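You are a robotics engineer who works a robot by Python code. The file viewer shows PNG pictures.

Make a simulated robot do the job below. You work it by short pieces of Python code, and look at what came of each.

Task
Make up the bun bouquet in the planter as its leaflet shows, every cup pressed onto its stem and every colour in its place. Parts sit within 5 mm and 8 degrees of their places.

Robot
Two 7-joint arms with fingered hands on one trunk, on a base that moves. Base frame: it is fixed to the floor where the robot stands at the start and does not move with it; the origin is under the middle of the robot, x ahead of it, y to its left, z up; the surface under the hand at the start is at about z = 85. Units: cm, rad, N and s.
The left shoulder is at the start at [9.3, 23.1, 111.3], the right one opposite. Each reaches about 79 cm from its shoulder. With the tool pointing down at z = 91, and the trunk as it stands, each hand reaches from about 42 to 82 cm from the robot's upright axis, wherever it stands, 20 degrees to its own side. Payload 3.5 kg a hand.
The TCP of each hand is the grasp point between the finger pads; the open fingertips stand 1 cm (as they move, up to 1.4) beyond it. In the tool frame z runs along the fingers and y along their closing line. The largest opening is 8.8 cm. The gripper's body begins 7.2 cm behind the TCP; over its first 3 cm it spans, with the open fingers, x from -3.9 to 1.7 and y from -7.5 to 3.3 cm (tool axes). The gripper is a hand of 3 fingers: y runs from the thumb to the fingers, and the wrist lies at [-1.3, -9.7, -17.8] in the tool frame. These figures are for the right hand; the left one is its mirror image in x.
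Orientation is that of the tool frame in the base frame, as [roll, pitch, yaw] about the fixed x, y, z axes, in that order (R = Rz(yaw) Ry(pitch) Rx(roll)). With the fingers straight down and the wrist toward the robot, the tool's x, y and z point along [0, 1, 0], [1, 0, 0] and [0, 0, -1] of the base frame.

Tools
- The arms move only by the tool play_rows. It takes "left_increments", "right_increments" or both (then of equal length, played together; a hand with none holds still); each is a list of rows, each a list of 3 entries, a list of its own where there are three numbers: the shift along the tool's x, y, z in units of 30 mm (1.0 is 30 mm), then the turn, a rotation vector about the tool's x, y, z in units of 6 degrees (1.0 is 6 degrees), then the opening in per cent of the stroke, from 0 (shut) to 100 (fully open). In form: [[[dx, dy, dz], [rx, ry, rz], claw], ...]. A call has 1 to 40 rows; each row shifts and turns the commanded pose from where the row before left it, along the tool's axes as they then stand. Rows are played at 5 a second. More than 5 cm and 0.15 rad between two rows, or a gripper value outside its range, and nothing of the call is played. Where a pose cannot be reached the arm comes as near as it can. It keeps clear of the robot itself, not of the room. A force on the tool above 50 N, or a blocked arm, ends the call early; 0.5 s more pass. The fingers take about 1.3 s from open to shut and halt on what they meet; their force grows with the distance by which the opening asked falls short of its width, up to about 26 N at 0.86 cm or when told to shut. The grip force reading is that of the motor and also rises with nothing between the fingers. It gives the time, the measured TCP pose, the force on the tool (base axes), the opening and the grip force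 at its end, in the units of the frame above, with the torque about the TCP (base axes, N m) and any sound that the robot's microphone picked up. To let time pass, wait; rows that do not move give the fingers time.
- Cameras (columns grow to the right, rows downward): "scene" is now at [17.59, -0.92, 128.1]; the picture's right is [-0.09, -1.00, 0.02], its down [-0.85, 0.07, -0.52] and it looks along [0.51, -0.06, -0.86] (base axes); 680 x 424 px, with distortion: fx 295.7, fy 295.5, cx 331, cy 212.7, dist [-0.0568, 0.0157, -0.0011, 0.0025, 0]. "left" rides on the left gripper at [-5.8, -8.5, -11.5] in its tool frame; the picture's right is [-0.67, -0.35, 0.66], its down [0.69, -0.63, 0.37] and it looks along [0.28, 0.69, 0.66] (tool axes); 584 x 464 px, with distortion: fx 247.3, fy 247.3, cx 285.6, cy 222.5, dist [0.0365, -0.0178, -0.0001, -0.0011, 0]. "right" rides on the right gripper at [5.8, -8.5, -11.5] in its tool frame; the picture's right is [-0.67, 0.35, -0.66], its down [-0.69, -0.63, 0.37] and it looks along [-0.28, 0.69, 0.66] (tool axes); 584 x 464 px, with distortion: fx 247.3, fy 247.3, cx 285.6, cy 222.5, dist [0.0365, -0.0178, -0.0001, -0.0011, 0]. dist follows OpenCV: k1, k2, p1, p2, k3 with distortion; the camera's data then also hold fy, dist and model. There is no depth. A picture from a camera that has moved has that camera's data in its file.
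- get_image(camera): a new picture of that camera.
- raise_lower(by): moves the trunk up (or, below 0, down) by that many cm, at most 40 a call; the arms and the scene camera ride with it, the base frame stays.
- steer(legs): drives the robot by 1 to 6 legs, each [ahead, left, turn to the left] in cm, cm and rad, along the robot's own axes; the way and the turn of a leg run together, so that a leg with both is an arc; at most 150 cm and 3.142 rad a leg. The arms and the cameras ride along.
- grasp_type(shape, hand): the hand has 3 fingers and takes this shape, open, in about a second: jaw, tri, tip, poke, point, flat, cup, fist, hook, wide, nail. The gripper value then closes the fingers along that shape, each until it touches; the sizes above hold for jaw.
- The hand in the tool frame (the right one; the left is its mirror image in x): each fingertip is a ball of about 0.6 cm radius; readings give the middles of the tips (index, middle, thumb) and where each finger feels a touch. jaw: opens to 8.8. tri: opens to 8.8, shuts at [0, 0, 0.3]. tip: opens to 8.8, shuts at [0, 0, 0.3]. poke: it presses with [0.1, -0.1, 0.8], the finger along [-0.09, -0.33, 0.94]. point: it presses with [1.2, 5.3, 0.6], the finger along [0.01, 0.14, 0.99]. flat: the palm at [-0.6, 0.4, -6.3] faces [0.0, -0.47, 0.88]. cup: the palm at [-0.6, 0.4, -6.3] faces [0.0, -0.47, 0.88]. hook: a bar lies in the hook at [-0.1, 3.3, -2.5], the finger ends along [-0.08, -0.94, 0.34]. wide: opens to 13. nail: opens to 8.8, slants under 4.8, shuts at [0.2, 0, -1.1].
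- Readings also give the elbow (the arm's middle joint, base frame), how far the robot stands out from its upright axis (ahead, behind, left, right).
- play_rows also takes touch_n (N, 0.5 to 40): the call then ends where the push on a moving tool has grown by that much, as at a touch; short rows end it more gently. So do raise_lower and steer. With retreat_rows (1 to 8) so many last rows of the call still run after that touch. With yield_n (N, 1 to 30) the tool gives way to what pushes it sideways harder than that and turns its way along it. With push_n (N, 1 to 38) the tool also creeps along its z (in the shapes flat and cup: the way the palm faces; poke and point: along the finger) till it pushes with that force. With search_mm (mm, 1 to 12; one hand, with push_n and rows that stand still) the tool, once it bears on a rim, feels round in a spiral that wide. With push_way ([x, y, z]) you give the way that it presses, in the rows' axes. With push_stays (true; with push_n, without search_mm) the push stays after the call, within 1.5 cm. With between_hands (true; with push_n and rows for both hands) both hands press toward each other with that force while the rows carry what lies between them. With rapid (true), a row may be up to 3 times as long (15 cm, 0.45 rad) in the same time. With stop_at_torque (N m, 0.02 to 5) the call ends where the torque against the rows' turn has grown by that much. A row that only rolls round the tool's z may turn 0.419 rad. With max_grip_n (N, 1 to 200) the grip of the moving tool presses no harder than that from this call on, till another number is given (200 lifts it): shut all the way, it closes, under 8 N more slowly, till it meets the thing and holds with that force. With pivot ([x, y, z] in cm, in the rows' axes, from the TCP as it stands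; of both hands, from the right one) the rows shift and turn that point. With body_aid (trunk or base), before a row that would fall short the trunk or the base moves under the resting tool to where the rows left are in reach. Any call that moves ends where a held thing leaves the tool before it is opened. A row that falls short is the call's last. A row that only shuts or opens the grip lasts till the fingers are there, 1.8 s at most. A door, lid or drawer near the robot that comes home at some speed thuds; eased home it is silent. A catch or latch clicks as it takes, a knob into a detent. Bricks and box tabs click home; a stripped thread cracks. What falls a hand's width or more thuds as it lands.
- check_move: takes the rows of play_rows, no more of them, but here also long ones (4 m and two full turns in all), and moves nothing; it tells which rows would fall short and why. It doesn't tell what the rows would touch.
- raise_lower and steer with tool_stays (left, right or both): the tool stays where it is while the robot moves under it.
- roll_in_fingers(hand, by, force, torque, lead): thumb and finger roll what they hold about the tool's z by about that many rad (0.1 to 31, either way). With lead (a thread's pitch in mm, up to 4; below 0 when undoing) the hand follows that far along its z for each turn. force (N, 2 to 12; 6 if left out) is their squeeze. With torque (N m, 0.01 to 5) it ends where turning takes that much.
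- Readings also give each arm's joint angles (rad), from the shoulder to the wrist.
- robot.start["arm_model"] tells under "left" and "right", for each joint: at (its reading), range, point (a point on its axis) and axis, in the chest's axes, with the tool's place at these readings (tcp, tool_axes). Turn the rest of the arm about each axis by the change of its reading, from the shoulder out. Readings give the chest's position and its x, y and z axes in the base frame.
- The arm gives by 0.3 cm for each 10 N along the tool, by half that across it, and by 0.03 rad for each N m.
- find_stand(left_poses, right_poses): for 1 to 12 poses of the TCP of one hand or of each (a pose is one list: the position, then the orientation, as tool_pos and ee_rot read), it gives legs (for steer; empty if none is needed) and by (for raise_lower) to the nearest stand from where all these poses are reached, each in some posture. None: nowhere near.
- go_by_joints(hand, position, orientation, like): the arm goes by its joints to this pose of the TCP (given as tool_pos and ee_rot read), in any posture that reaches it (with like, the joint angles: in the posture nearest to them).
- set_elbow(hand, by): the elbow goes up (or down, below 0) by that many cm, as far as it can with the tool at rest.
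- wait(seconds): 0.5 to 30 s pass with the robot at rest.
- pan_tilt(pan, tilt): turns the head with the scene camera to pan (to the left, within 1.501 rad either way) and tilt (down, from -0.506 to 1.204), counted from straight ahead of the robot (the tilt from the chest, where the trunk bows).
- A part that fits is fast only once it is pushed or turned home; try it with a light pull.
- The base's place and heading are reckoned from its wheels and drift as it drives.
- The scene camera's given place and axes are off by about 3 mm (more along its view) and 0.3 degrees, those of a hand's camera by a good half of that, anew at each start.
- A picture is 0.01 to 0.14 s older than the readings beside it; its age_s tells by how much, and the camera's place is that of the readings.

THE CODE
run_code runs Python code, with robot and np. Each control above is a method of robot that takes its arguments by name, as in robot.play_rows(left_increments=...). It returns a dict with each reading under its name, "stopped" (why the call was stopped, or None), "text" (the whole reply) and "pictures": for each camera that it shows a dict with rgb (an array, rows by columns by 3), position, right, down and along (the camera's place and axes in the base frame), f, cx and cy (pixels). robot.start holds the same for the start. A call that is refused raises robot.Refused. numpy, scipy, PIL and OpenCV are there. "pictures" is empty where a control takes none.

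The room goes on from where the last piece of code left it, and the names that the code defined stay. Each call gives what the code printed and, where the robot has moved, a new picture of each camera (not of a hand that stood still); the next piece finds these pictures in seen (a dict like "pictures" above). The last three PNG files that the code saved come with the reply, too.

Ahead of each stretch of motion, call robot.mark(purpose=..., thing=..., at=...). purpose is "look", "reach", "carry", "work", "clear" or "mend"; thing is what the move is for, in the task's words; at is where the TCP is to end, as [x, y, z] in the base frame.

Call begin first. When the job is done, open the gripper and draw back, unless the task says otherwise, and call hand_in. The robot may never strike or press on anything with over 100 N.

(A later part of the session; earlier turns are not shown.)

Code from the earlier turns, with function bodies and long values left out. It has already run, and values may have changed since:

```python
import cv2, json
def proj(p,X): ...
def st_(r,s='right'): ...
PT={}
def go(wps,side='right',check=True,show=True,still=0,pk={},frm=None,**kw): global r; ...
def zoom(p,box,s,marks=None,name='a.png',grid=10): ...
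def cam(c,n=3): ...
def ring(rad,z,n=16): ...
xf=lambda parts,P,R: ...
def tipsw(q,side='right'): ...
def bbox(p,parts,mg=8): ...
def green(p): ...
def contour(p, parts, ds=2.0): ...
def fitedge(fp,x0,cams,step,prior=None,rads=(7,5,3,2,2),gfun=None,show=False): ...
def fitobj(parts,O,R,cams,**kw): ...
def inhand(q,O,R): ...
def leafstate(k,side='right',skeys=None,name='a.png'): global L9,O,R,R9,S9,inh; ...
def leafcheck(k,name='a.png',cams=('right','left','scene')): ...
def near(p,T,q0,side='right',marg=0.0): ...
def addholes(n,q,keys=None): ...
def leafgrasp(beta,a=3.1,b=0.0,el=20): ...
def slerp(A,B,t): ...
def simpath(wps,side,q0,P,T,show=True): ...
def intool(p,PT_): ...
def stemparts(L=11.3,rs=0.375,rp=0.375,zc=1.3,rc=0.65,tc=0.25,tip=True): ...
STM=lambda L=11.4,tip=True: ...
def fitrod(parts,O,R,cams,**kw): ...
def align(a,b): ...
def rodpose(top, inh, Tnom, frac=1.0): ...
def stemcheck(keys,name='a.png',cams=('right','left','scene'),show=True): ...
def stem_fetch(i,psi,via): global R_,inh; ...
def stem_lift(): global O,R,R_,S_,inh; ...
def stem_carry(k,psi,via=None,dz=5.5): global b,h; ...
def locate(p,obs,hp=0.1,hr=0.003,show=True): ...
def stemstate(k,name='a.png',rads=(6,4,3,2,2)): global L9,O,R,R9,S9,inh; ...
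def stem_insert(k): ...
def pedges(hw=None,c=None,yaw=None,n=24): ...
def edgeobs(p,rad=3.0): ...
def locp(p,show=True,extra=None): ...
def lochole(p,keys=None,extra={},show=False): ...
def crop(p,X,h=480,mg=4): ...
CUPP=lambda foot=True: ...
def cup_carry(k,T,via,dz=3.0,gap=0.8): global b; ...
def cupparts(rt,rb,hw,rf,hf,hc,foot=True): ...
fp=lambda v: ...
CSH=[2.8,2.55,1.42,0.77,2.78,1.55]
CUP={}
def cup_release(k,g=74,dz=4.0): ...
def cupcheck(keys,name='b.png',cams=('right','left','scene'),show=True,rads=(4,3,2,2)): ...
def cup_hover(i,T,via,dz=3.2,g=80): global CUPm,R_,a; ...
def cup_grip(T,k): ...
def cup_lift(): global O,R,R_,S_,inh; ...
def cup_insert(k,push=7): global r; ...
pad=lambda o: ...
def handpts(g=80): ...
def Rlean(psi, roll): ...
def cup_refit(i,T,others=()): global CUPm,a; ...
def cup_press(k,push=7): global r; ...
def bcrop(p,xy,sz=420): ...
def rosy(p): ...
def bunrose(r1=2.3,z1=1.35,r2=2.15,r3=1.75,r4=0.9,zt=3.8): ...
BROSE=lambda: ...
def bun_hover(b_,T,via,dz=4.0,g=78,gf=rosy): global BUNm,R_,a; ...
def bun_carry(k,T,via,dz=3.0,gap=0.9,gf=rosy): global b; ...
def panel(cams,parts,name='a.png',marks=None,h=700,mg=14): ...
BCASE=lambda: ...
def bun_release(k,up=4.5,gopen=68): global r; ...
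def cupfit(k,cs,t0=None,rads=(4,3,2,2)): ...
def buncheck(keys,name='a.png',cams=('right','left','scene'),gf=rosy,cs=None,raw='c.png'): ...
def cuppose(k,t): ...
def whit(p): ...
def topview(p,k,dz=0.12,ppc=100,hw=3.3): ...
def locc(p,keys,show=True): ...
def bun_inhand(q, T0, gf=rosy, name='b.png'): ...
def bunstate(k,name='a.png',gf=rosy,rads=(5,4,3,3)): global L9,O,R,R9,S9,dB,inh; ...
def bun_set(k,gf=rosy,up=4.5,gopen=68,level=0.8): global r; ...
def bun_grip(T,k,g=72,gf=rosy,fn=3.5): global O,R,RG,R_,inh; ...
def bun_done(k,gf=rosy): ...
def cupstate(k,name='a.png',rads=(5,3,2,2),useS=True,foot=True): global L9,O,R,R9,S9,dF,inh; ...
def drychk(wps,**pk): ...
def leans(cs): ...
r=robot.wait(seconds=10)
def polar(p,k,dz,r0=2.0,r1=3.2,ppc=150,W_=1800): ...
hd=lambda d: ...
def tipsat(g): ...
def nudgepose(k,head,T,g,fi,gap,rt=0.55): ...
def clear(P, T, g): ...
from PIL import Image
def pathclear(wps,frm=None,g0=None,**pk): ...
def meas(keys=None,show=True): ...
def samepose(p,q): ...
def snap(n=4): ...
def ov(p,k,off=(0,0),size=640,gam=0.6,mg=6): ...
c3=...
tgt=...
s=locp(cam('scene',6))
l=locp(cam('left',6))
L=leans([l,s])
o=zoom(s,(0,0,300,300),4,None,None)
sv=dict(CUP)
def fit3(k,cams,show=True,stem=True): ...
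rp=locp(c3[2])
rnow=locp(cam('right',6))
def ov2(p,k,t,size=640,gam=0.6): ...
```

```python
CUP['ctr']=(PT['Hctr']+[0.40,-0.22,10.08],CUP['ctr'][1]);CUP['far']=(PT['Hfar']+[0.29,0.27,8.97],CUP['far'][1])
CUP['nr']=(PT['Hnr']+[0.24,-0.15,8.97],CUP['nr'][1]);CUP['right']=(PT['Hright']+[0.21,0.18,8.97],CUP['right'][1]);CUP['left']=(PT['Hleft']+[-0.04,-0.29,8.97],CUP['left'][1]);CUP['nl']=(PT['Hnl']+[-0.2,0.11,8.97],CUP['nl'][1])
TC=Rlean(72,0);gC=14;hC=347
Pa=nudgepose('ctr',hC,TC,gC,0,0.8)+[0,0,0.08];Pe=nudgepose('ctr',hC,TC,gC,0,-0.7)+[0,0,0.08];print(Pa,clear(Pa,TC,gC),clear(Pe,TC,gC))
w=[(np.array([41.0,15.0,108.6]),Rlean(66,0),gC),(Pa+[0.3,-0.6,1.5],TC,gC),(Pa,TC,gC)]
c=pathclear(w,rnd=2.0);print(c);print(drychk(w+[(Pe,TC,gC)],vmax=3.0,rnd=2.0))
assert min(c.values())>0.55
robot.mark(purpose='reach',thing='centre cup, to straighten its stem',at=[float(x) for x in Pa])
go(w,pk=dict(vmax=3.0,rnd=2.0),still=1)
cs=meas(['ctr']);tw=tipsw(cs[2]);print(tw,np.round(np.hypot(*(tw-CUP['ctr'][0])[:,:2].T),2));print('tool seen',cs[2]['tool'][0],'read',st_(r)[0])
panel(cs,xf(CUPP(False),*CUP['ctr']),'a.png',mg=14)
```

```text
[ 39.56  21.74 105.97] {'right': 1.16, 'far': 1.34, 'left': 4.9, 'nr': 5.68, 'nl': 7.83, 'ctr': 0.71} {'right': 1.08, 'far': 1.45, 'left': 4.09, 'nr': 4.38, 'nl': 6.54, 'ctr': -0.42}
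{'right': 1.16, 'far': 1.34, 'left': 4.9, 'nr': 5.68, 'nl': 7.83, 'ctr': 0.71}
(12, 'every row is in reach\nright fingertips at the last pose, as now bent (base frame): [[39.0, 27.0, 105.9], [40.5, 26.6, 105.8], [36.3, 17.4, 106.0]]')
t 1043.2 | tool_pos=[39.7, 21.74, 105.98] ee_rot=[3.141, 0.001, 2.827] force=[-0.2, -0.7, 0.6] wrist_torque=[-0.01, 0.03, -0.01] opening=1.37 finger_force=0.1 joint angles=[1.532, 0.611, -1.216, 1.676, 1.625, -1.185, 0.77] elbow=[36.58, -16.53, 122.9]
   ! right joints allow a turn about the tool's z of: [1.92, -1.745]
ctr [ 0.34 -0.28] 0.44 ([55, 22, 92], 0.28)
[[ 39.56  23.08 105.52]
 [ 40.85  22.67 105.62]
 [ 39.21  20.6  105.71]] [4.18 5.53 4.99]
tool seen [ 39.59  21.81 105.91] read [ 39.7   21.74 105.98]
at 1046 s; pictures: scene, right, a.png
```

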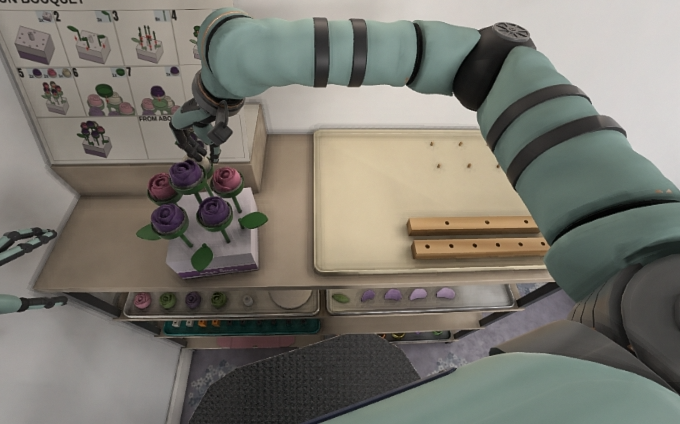

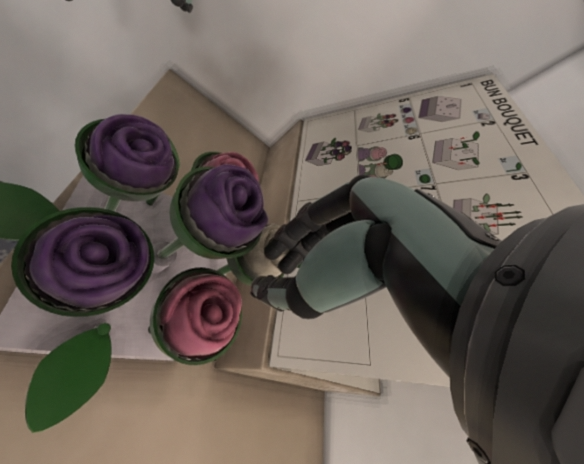

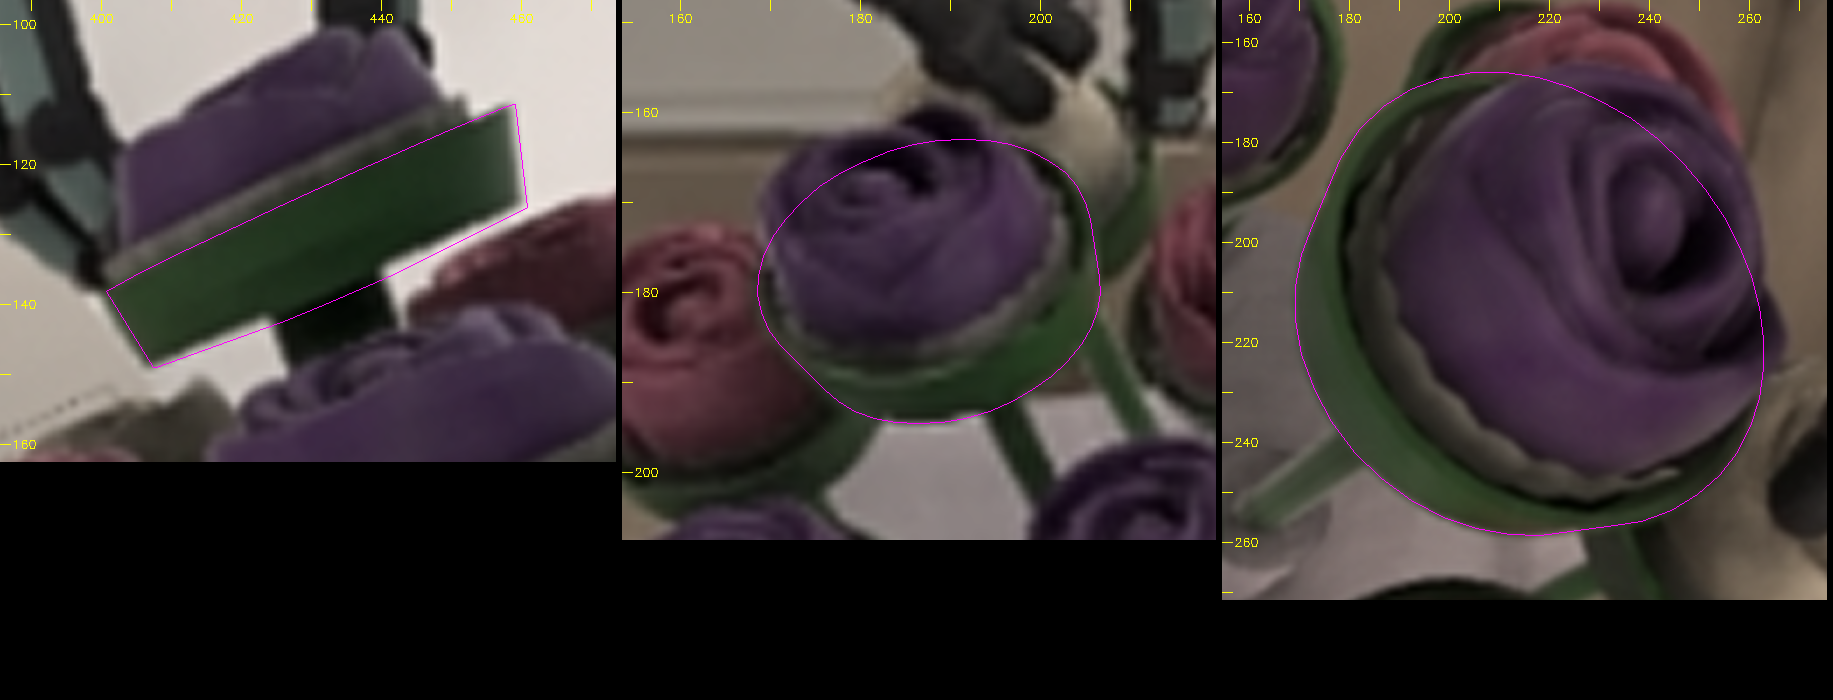

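```python
P,T=st_(r);Pe=P+1.5*hd(168)+[0,0,0.05]
robot.mark(purpose='work',thing='centre cup, straighten its stem',at=[float(x) for x in Pe])
go([(Pe,T,gC)],pk=dict(vmax=0.3,ease=False),still=1)
cs=meas(['ctr']);tw=tipsw(cs[2]);print(tw,np.round(np.hypot(*(tw-CUP['ctr'][0])[:,:2].T),2))
panel(cs,xf(CUPP(False),*CUP['ctr']),'a.png',mg=14)
```

```text
t 1047.6 | tool_pos=[38.08, 22.03, 106.15] ee_rot=[3.141, 0.001, 2.827] force=[0.6, -0.3, -0.1] wrist_torque=[0.0, 0.0, 0.02] opening=1.37 finger_force=0.0 joint angles=[1.546, 0.607, -1.225, 1.721, 1.604, -1.197, 0.836] elbow=[36.42, -16.45, 123.42]
   ! right joints allow a turn about the tool's z of: [1.92, -1.92]
ctr [-0.46 -0.06] 0.47 ([73, 21, 80], 0.3)
[[ 38.01  23.36 105.74]
 [ 39.29  22.94 105.83]
 [ 37.65  20.87 105.92]] [3.44 4.78 4.42]
at 1050 s; pictures: scene, right, a.png
```

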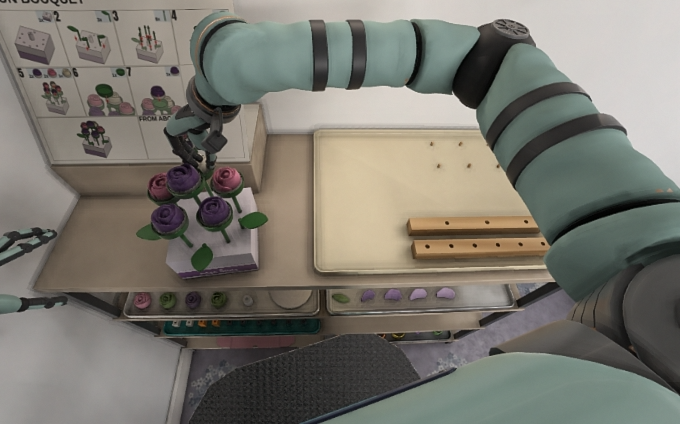

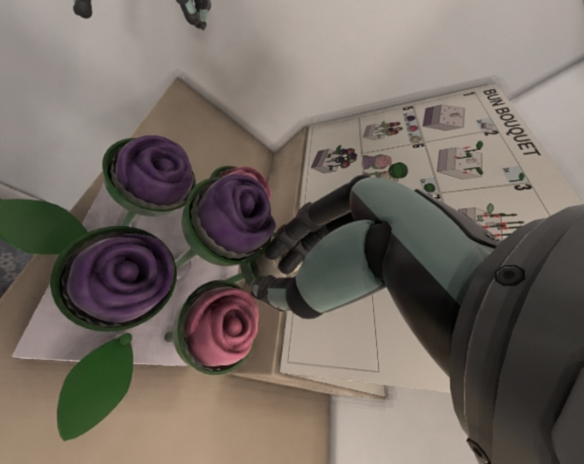

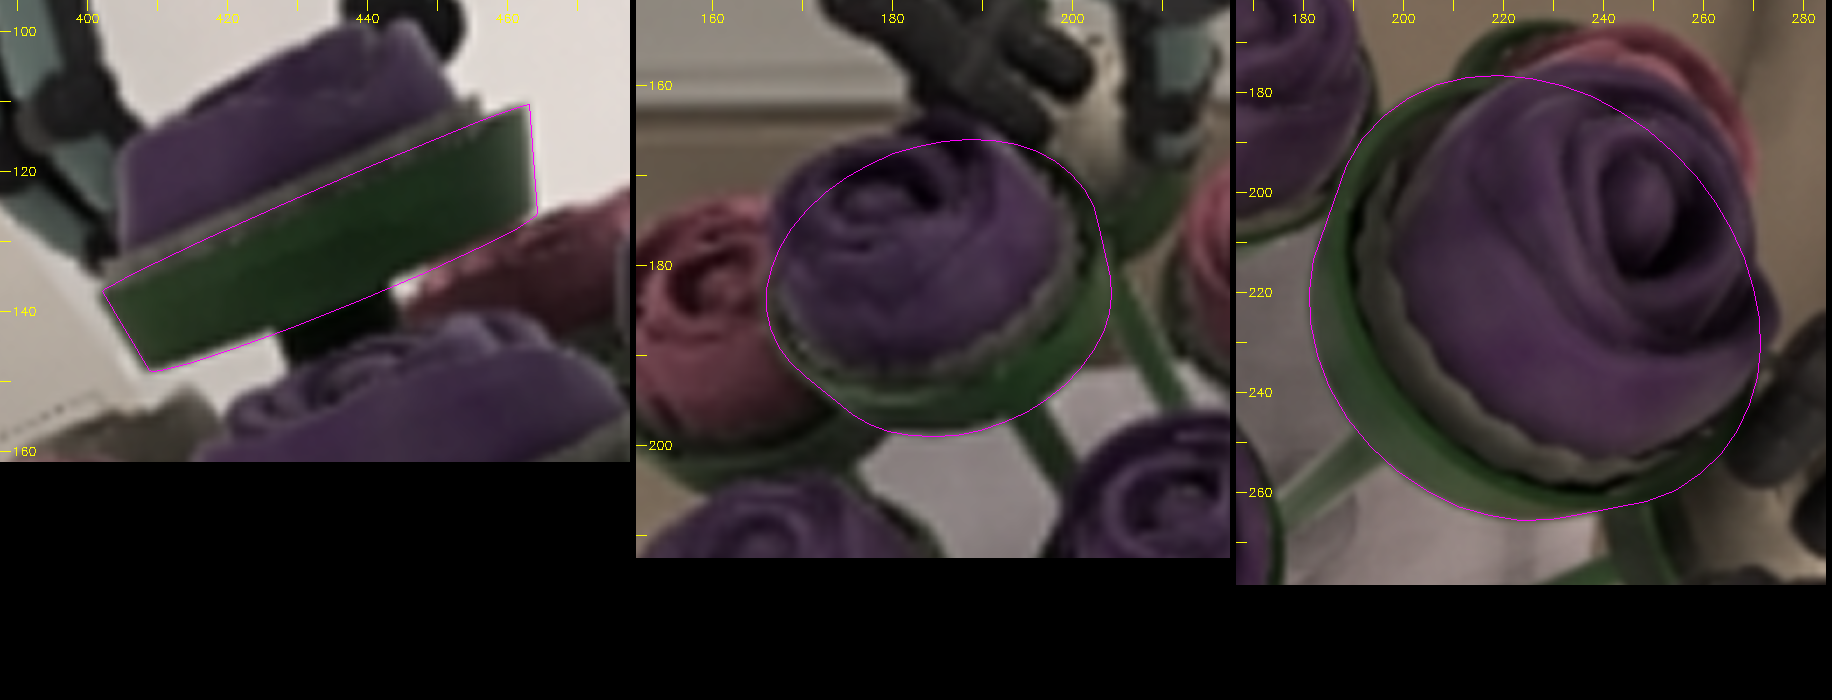

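```python
P,T=st_(r);Pu=P+1.6*hd(345)+[0,0,4.2]
w=[(P+1.0*hd(347)+[0,0,0.3],T,gC),(Pu,T,gC)]
robot.mark(purpose='clear',thing='centre cup',at=[float(x) for x in Pu])
go(w,pk=dict(vmax=1.4,rnd=0.6),still=1)
cs=meas(['ctr'])
cl,csn,rc=cs
for i in range(2):
    rr=robot.wait(seconds=4)
    c3=snap();L=leans(c3)
    print('t %.0f'%rr.get('time',0),' '.join('%s(%.2f,%.2f)'%(k,*L[k]) for k in L))
sv=dict(CUP)
for nm,cams in (('L+S',c3[:2]),('all',c3),('L+R',[c3[0],c3[2]])): print(nm,*fit3('ctr',cams))
CUP.update(sv)
Image.fromarray(np.concatenate([ov(p,'ctr') for p in c3],1)).save('a.png')
```

```text
t 1052.0 | tool_pos=[39.58, 21.6, 110.38] ee_rot=[-3.14, -0.001, 2.827] force=[0.3, -0.8, 0.1] wrist_torque=[-0.01, 0.02, 0.01] opening=1.37 finger_force=0.0 joint angles=[1.613, 0.639, -1.183, 1.672, 1.74, -1.246, 0.773] elbow=[36.04, -16.64, 125.57]
   ! right joints allow a turn about the tool's z of: [1.92, -1.571]
ctr [-0.39 -0.03] 0.39 ([72, 21, 55], 0.38)
t 1059 right(0.16,0.20) far(0.24,0.27) left(-0.04,-0.30) nl(-0.20,0.08) nr(0.27,-0.17) ctr(-0.40,-0.03)
t 1066 right(0.16,0.20) far(0.25,0.28) left(-0.04,-0.30) nl(-0.21,0.09) nr(0.27,-0.17) ctr(-0.40,-0.03)
L+S [-0.36 -0.02  0.03] ([72, 21], 0.25)
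all [-0.4  -0.04  0.03] ([70, 22, 57], 0.27)
L+R [-0.4  -0.04  0.03] ([70, 57], 0.28)
at 1068 s; pictures: scene, right, a.png
```

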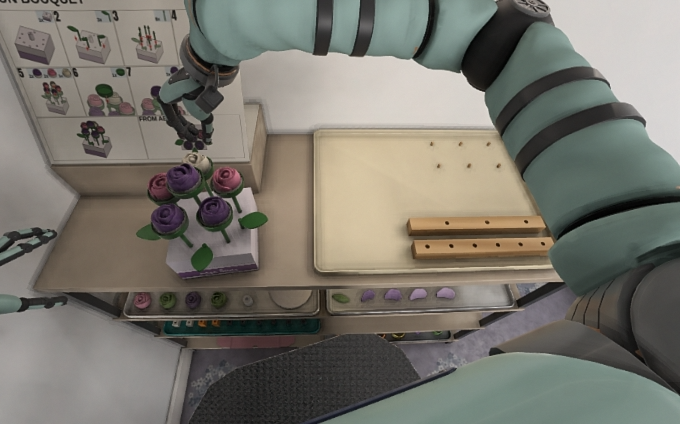

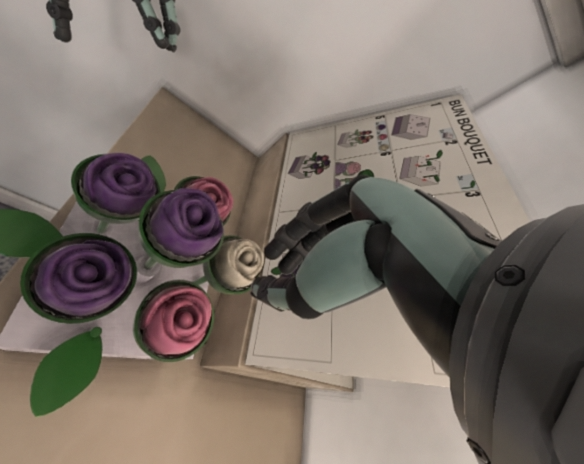

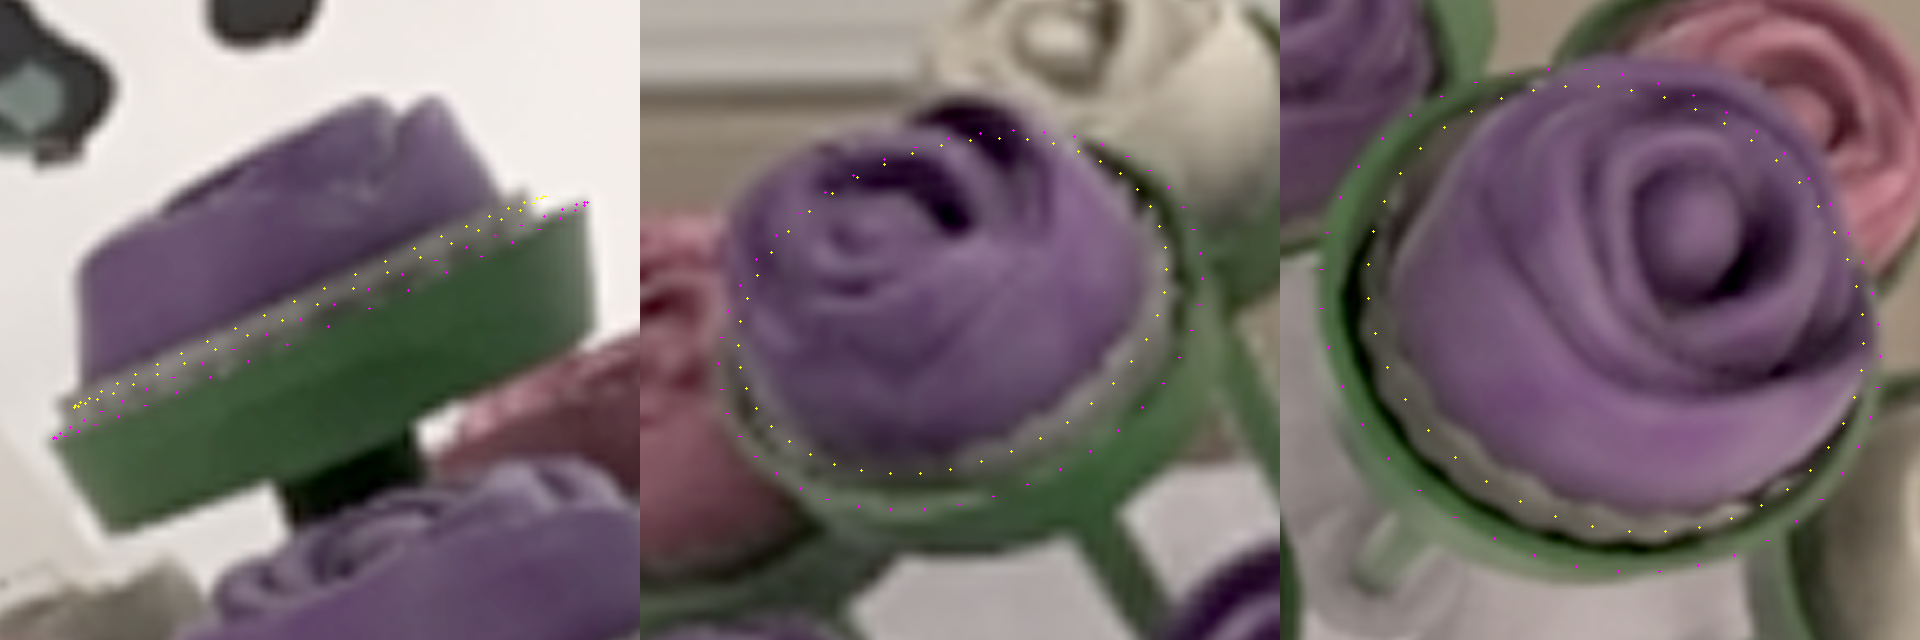

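```python
w=[(np.array([39.5,13.0,111.0]),Rlean(62,0),45),(np.array([38.0,-4.0,108.5]),Rlean(45,0),100)]
print(pathclear(w,rnd=3.0))
robot.mark(purpose='clear',thing='bouquet',at=[38.0,-4.0,108.5])
go(w,pk=dict(vmax=3.5),still=1)
s=locp(cam('scene',6));l=locp(cam('left',6))
L=leans([l,s])
for k in L: print(k,np.round(L[k],2),'%.2f'%np.hypot(*L[k]))
Image.fromarray(zoom(s,(100,100,300,300),5,None,None)).save('a.png')
Image.fromarray(zoom(l,(340,80,584,380),4,None,None)).save('b.png')
```

```text
{'right': 5.43, 'far': 5.82, 'left': 8.15, 'nr': 8.12, 'nl': 10.31, 'ctr': 3.44}
t 1071.5 | tool_pos=[38.03, -3.89, 108.31] ee_rot=[-3.141, -0.001, 2.359] force=[0.2, -0.3, -0.1] wrist_torque=[0.01, -0.02, 0.0] opening=8.32 finger_force=0.1 joint angles=[1.375, 1.487, -1.154, 2.396, 1.583, -1.182, 1.178] elbow=[26.41, -39.8, 128.67]
   ! right joints allow a turn about the tool's z of: [1.222, -1.745]
locp scene [2, 4, 11, 9] d [ 0.02  0.02 -0.01] [-0.04  0.04 -0.06] res 0.10
locp left [8, 3, 9, 8] d [ 0.04 -0.02  0.01] [-0.04  0.05 -0.01] res 0.16
right [0.26 0.19] 0.32
far [0.4  0.23] 0.46
left [ 0.03 -0.29] 0.29
nl [-0.19  0.11] 0.22
nr [ 0.28 -0.19] 0.34
ctr [-0.33  0.  ] 0.33
at 1074 s; pictures: scene, right, a.png, b.png
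```

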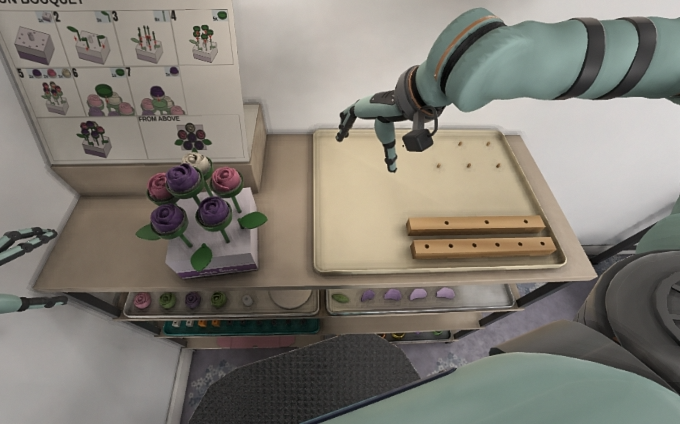

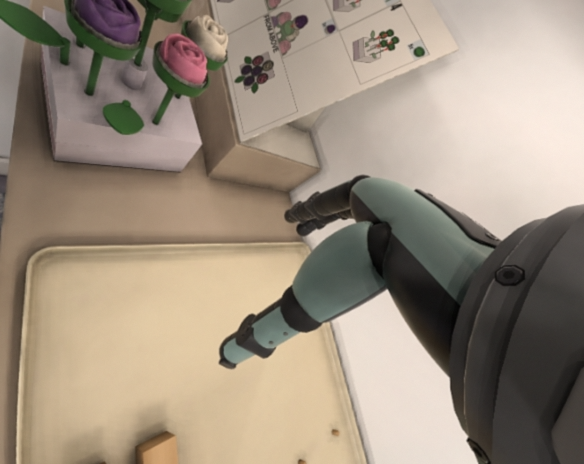

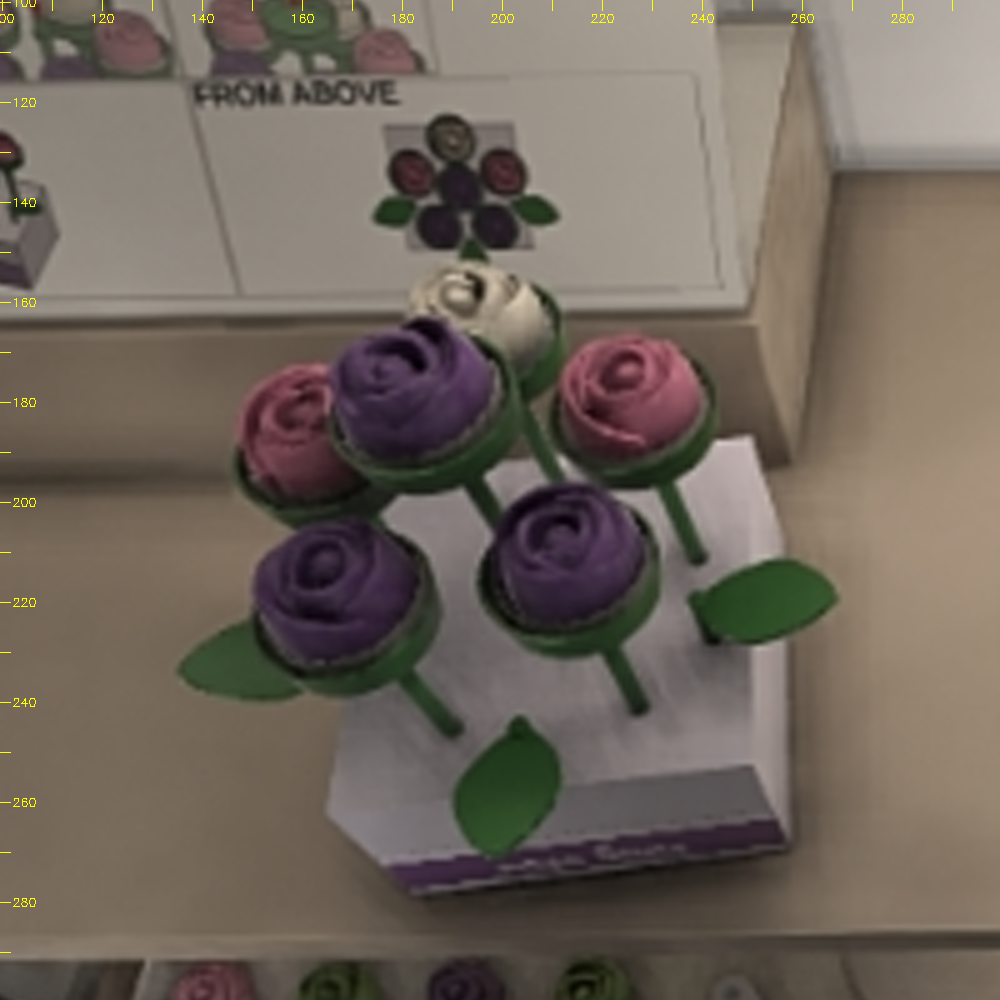

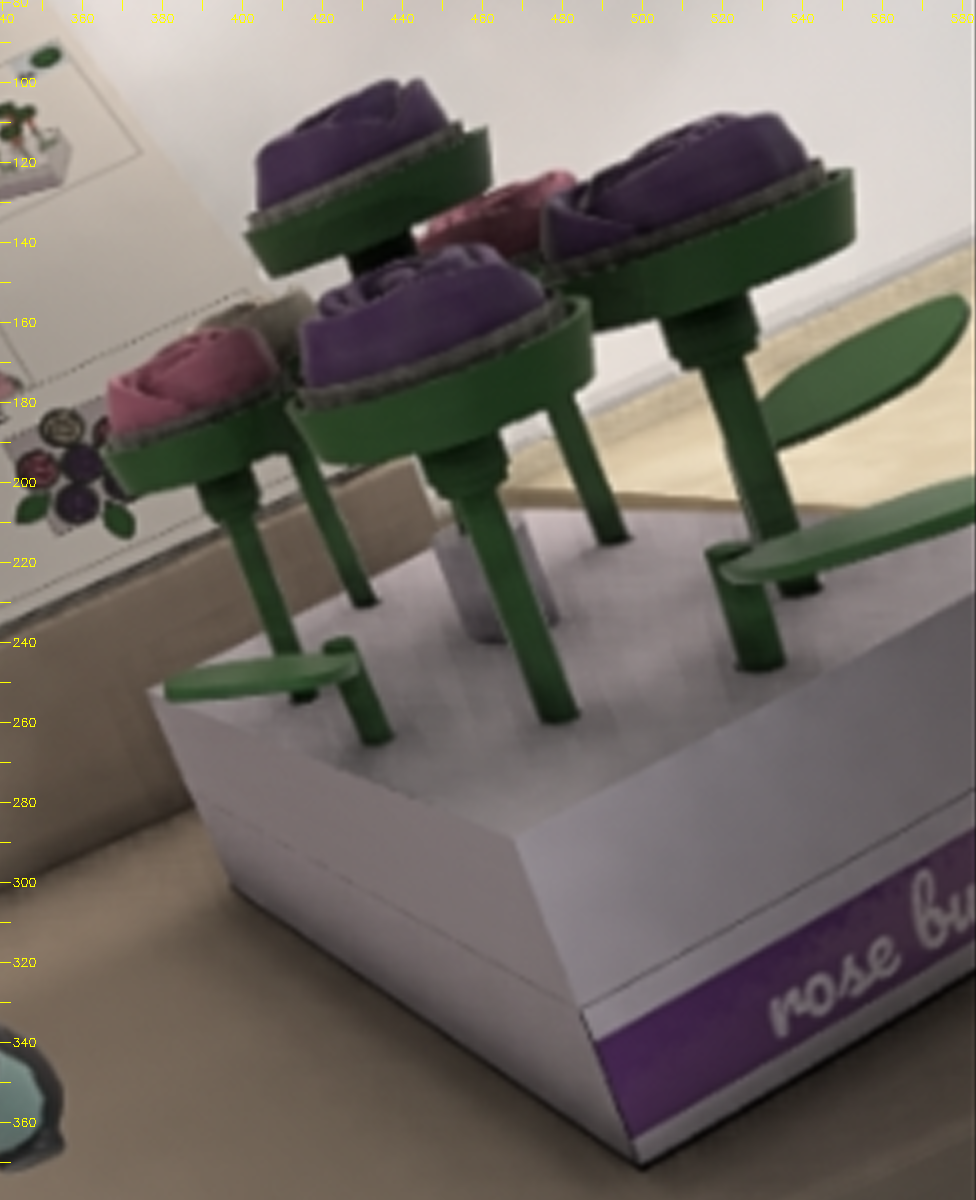

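Request:
hand_in()

```text
Handed in.
```

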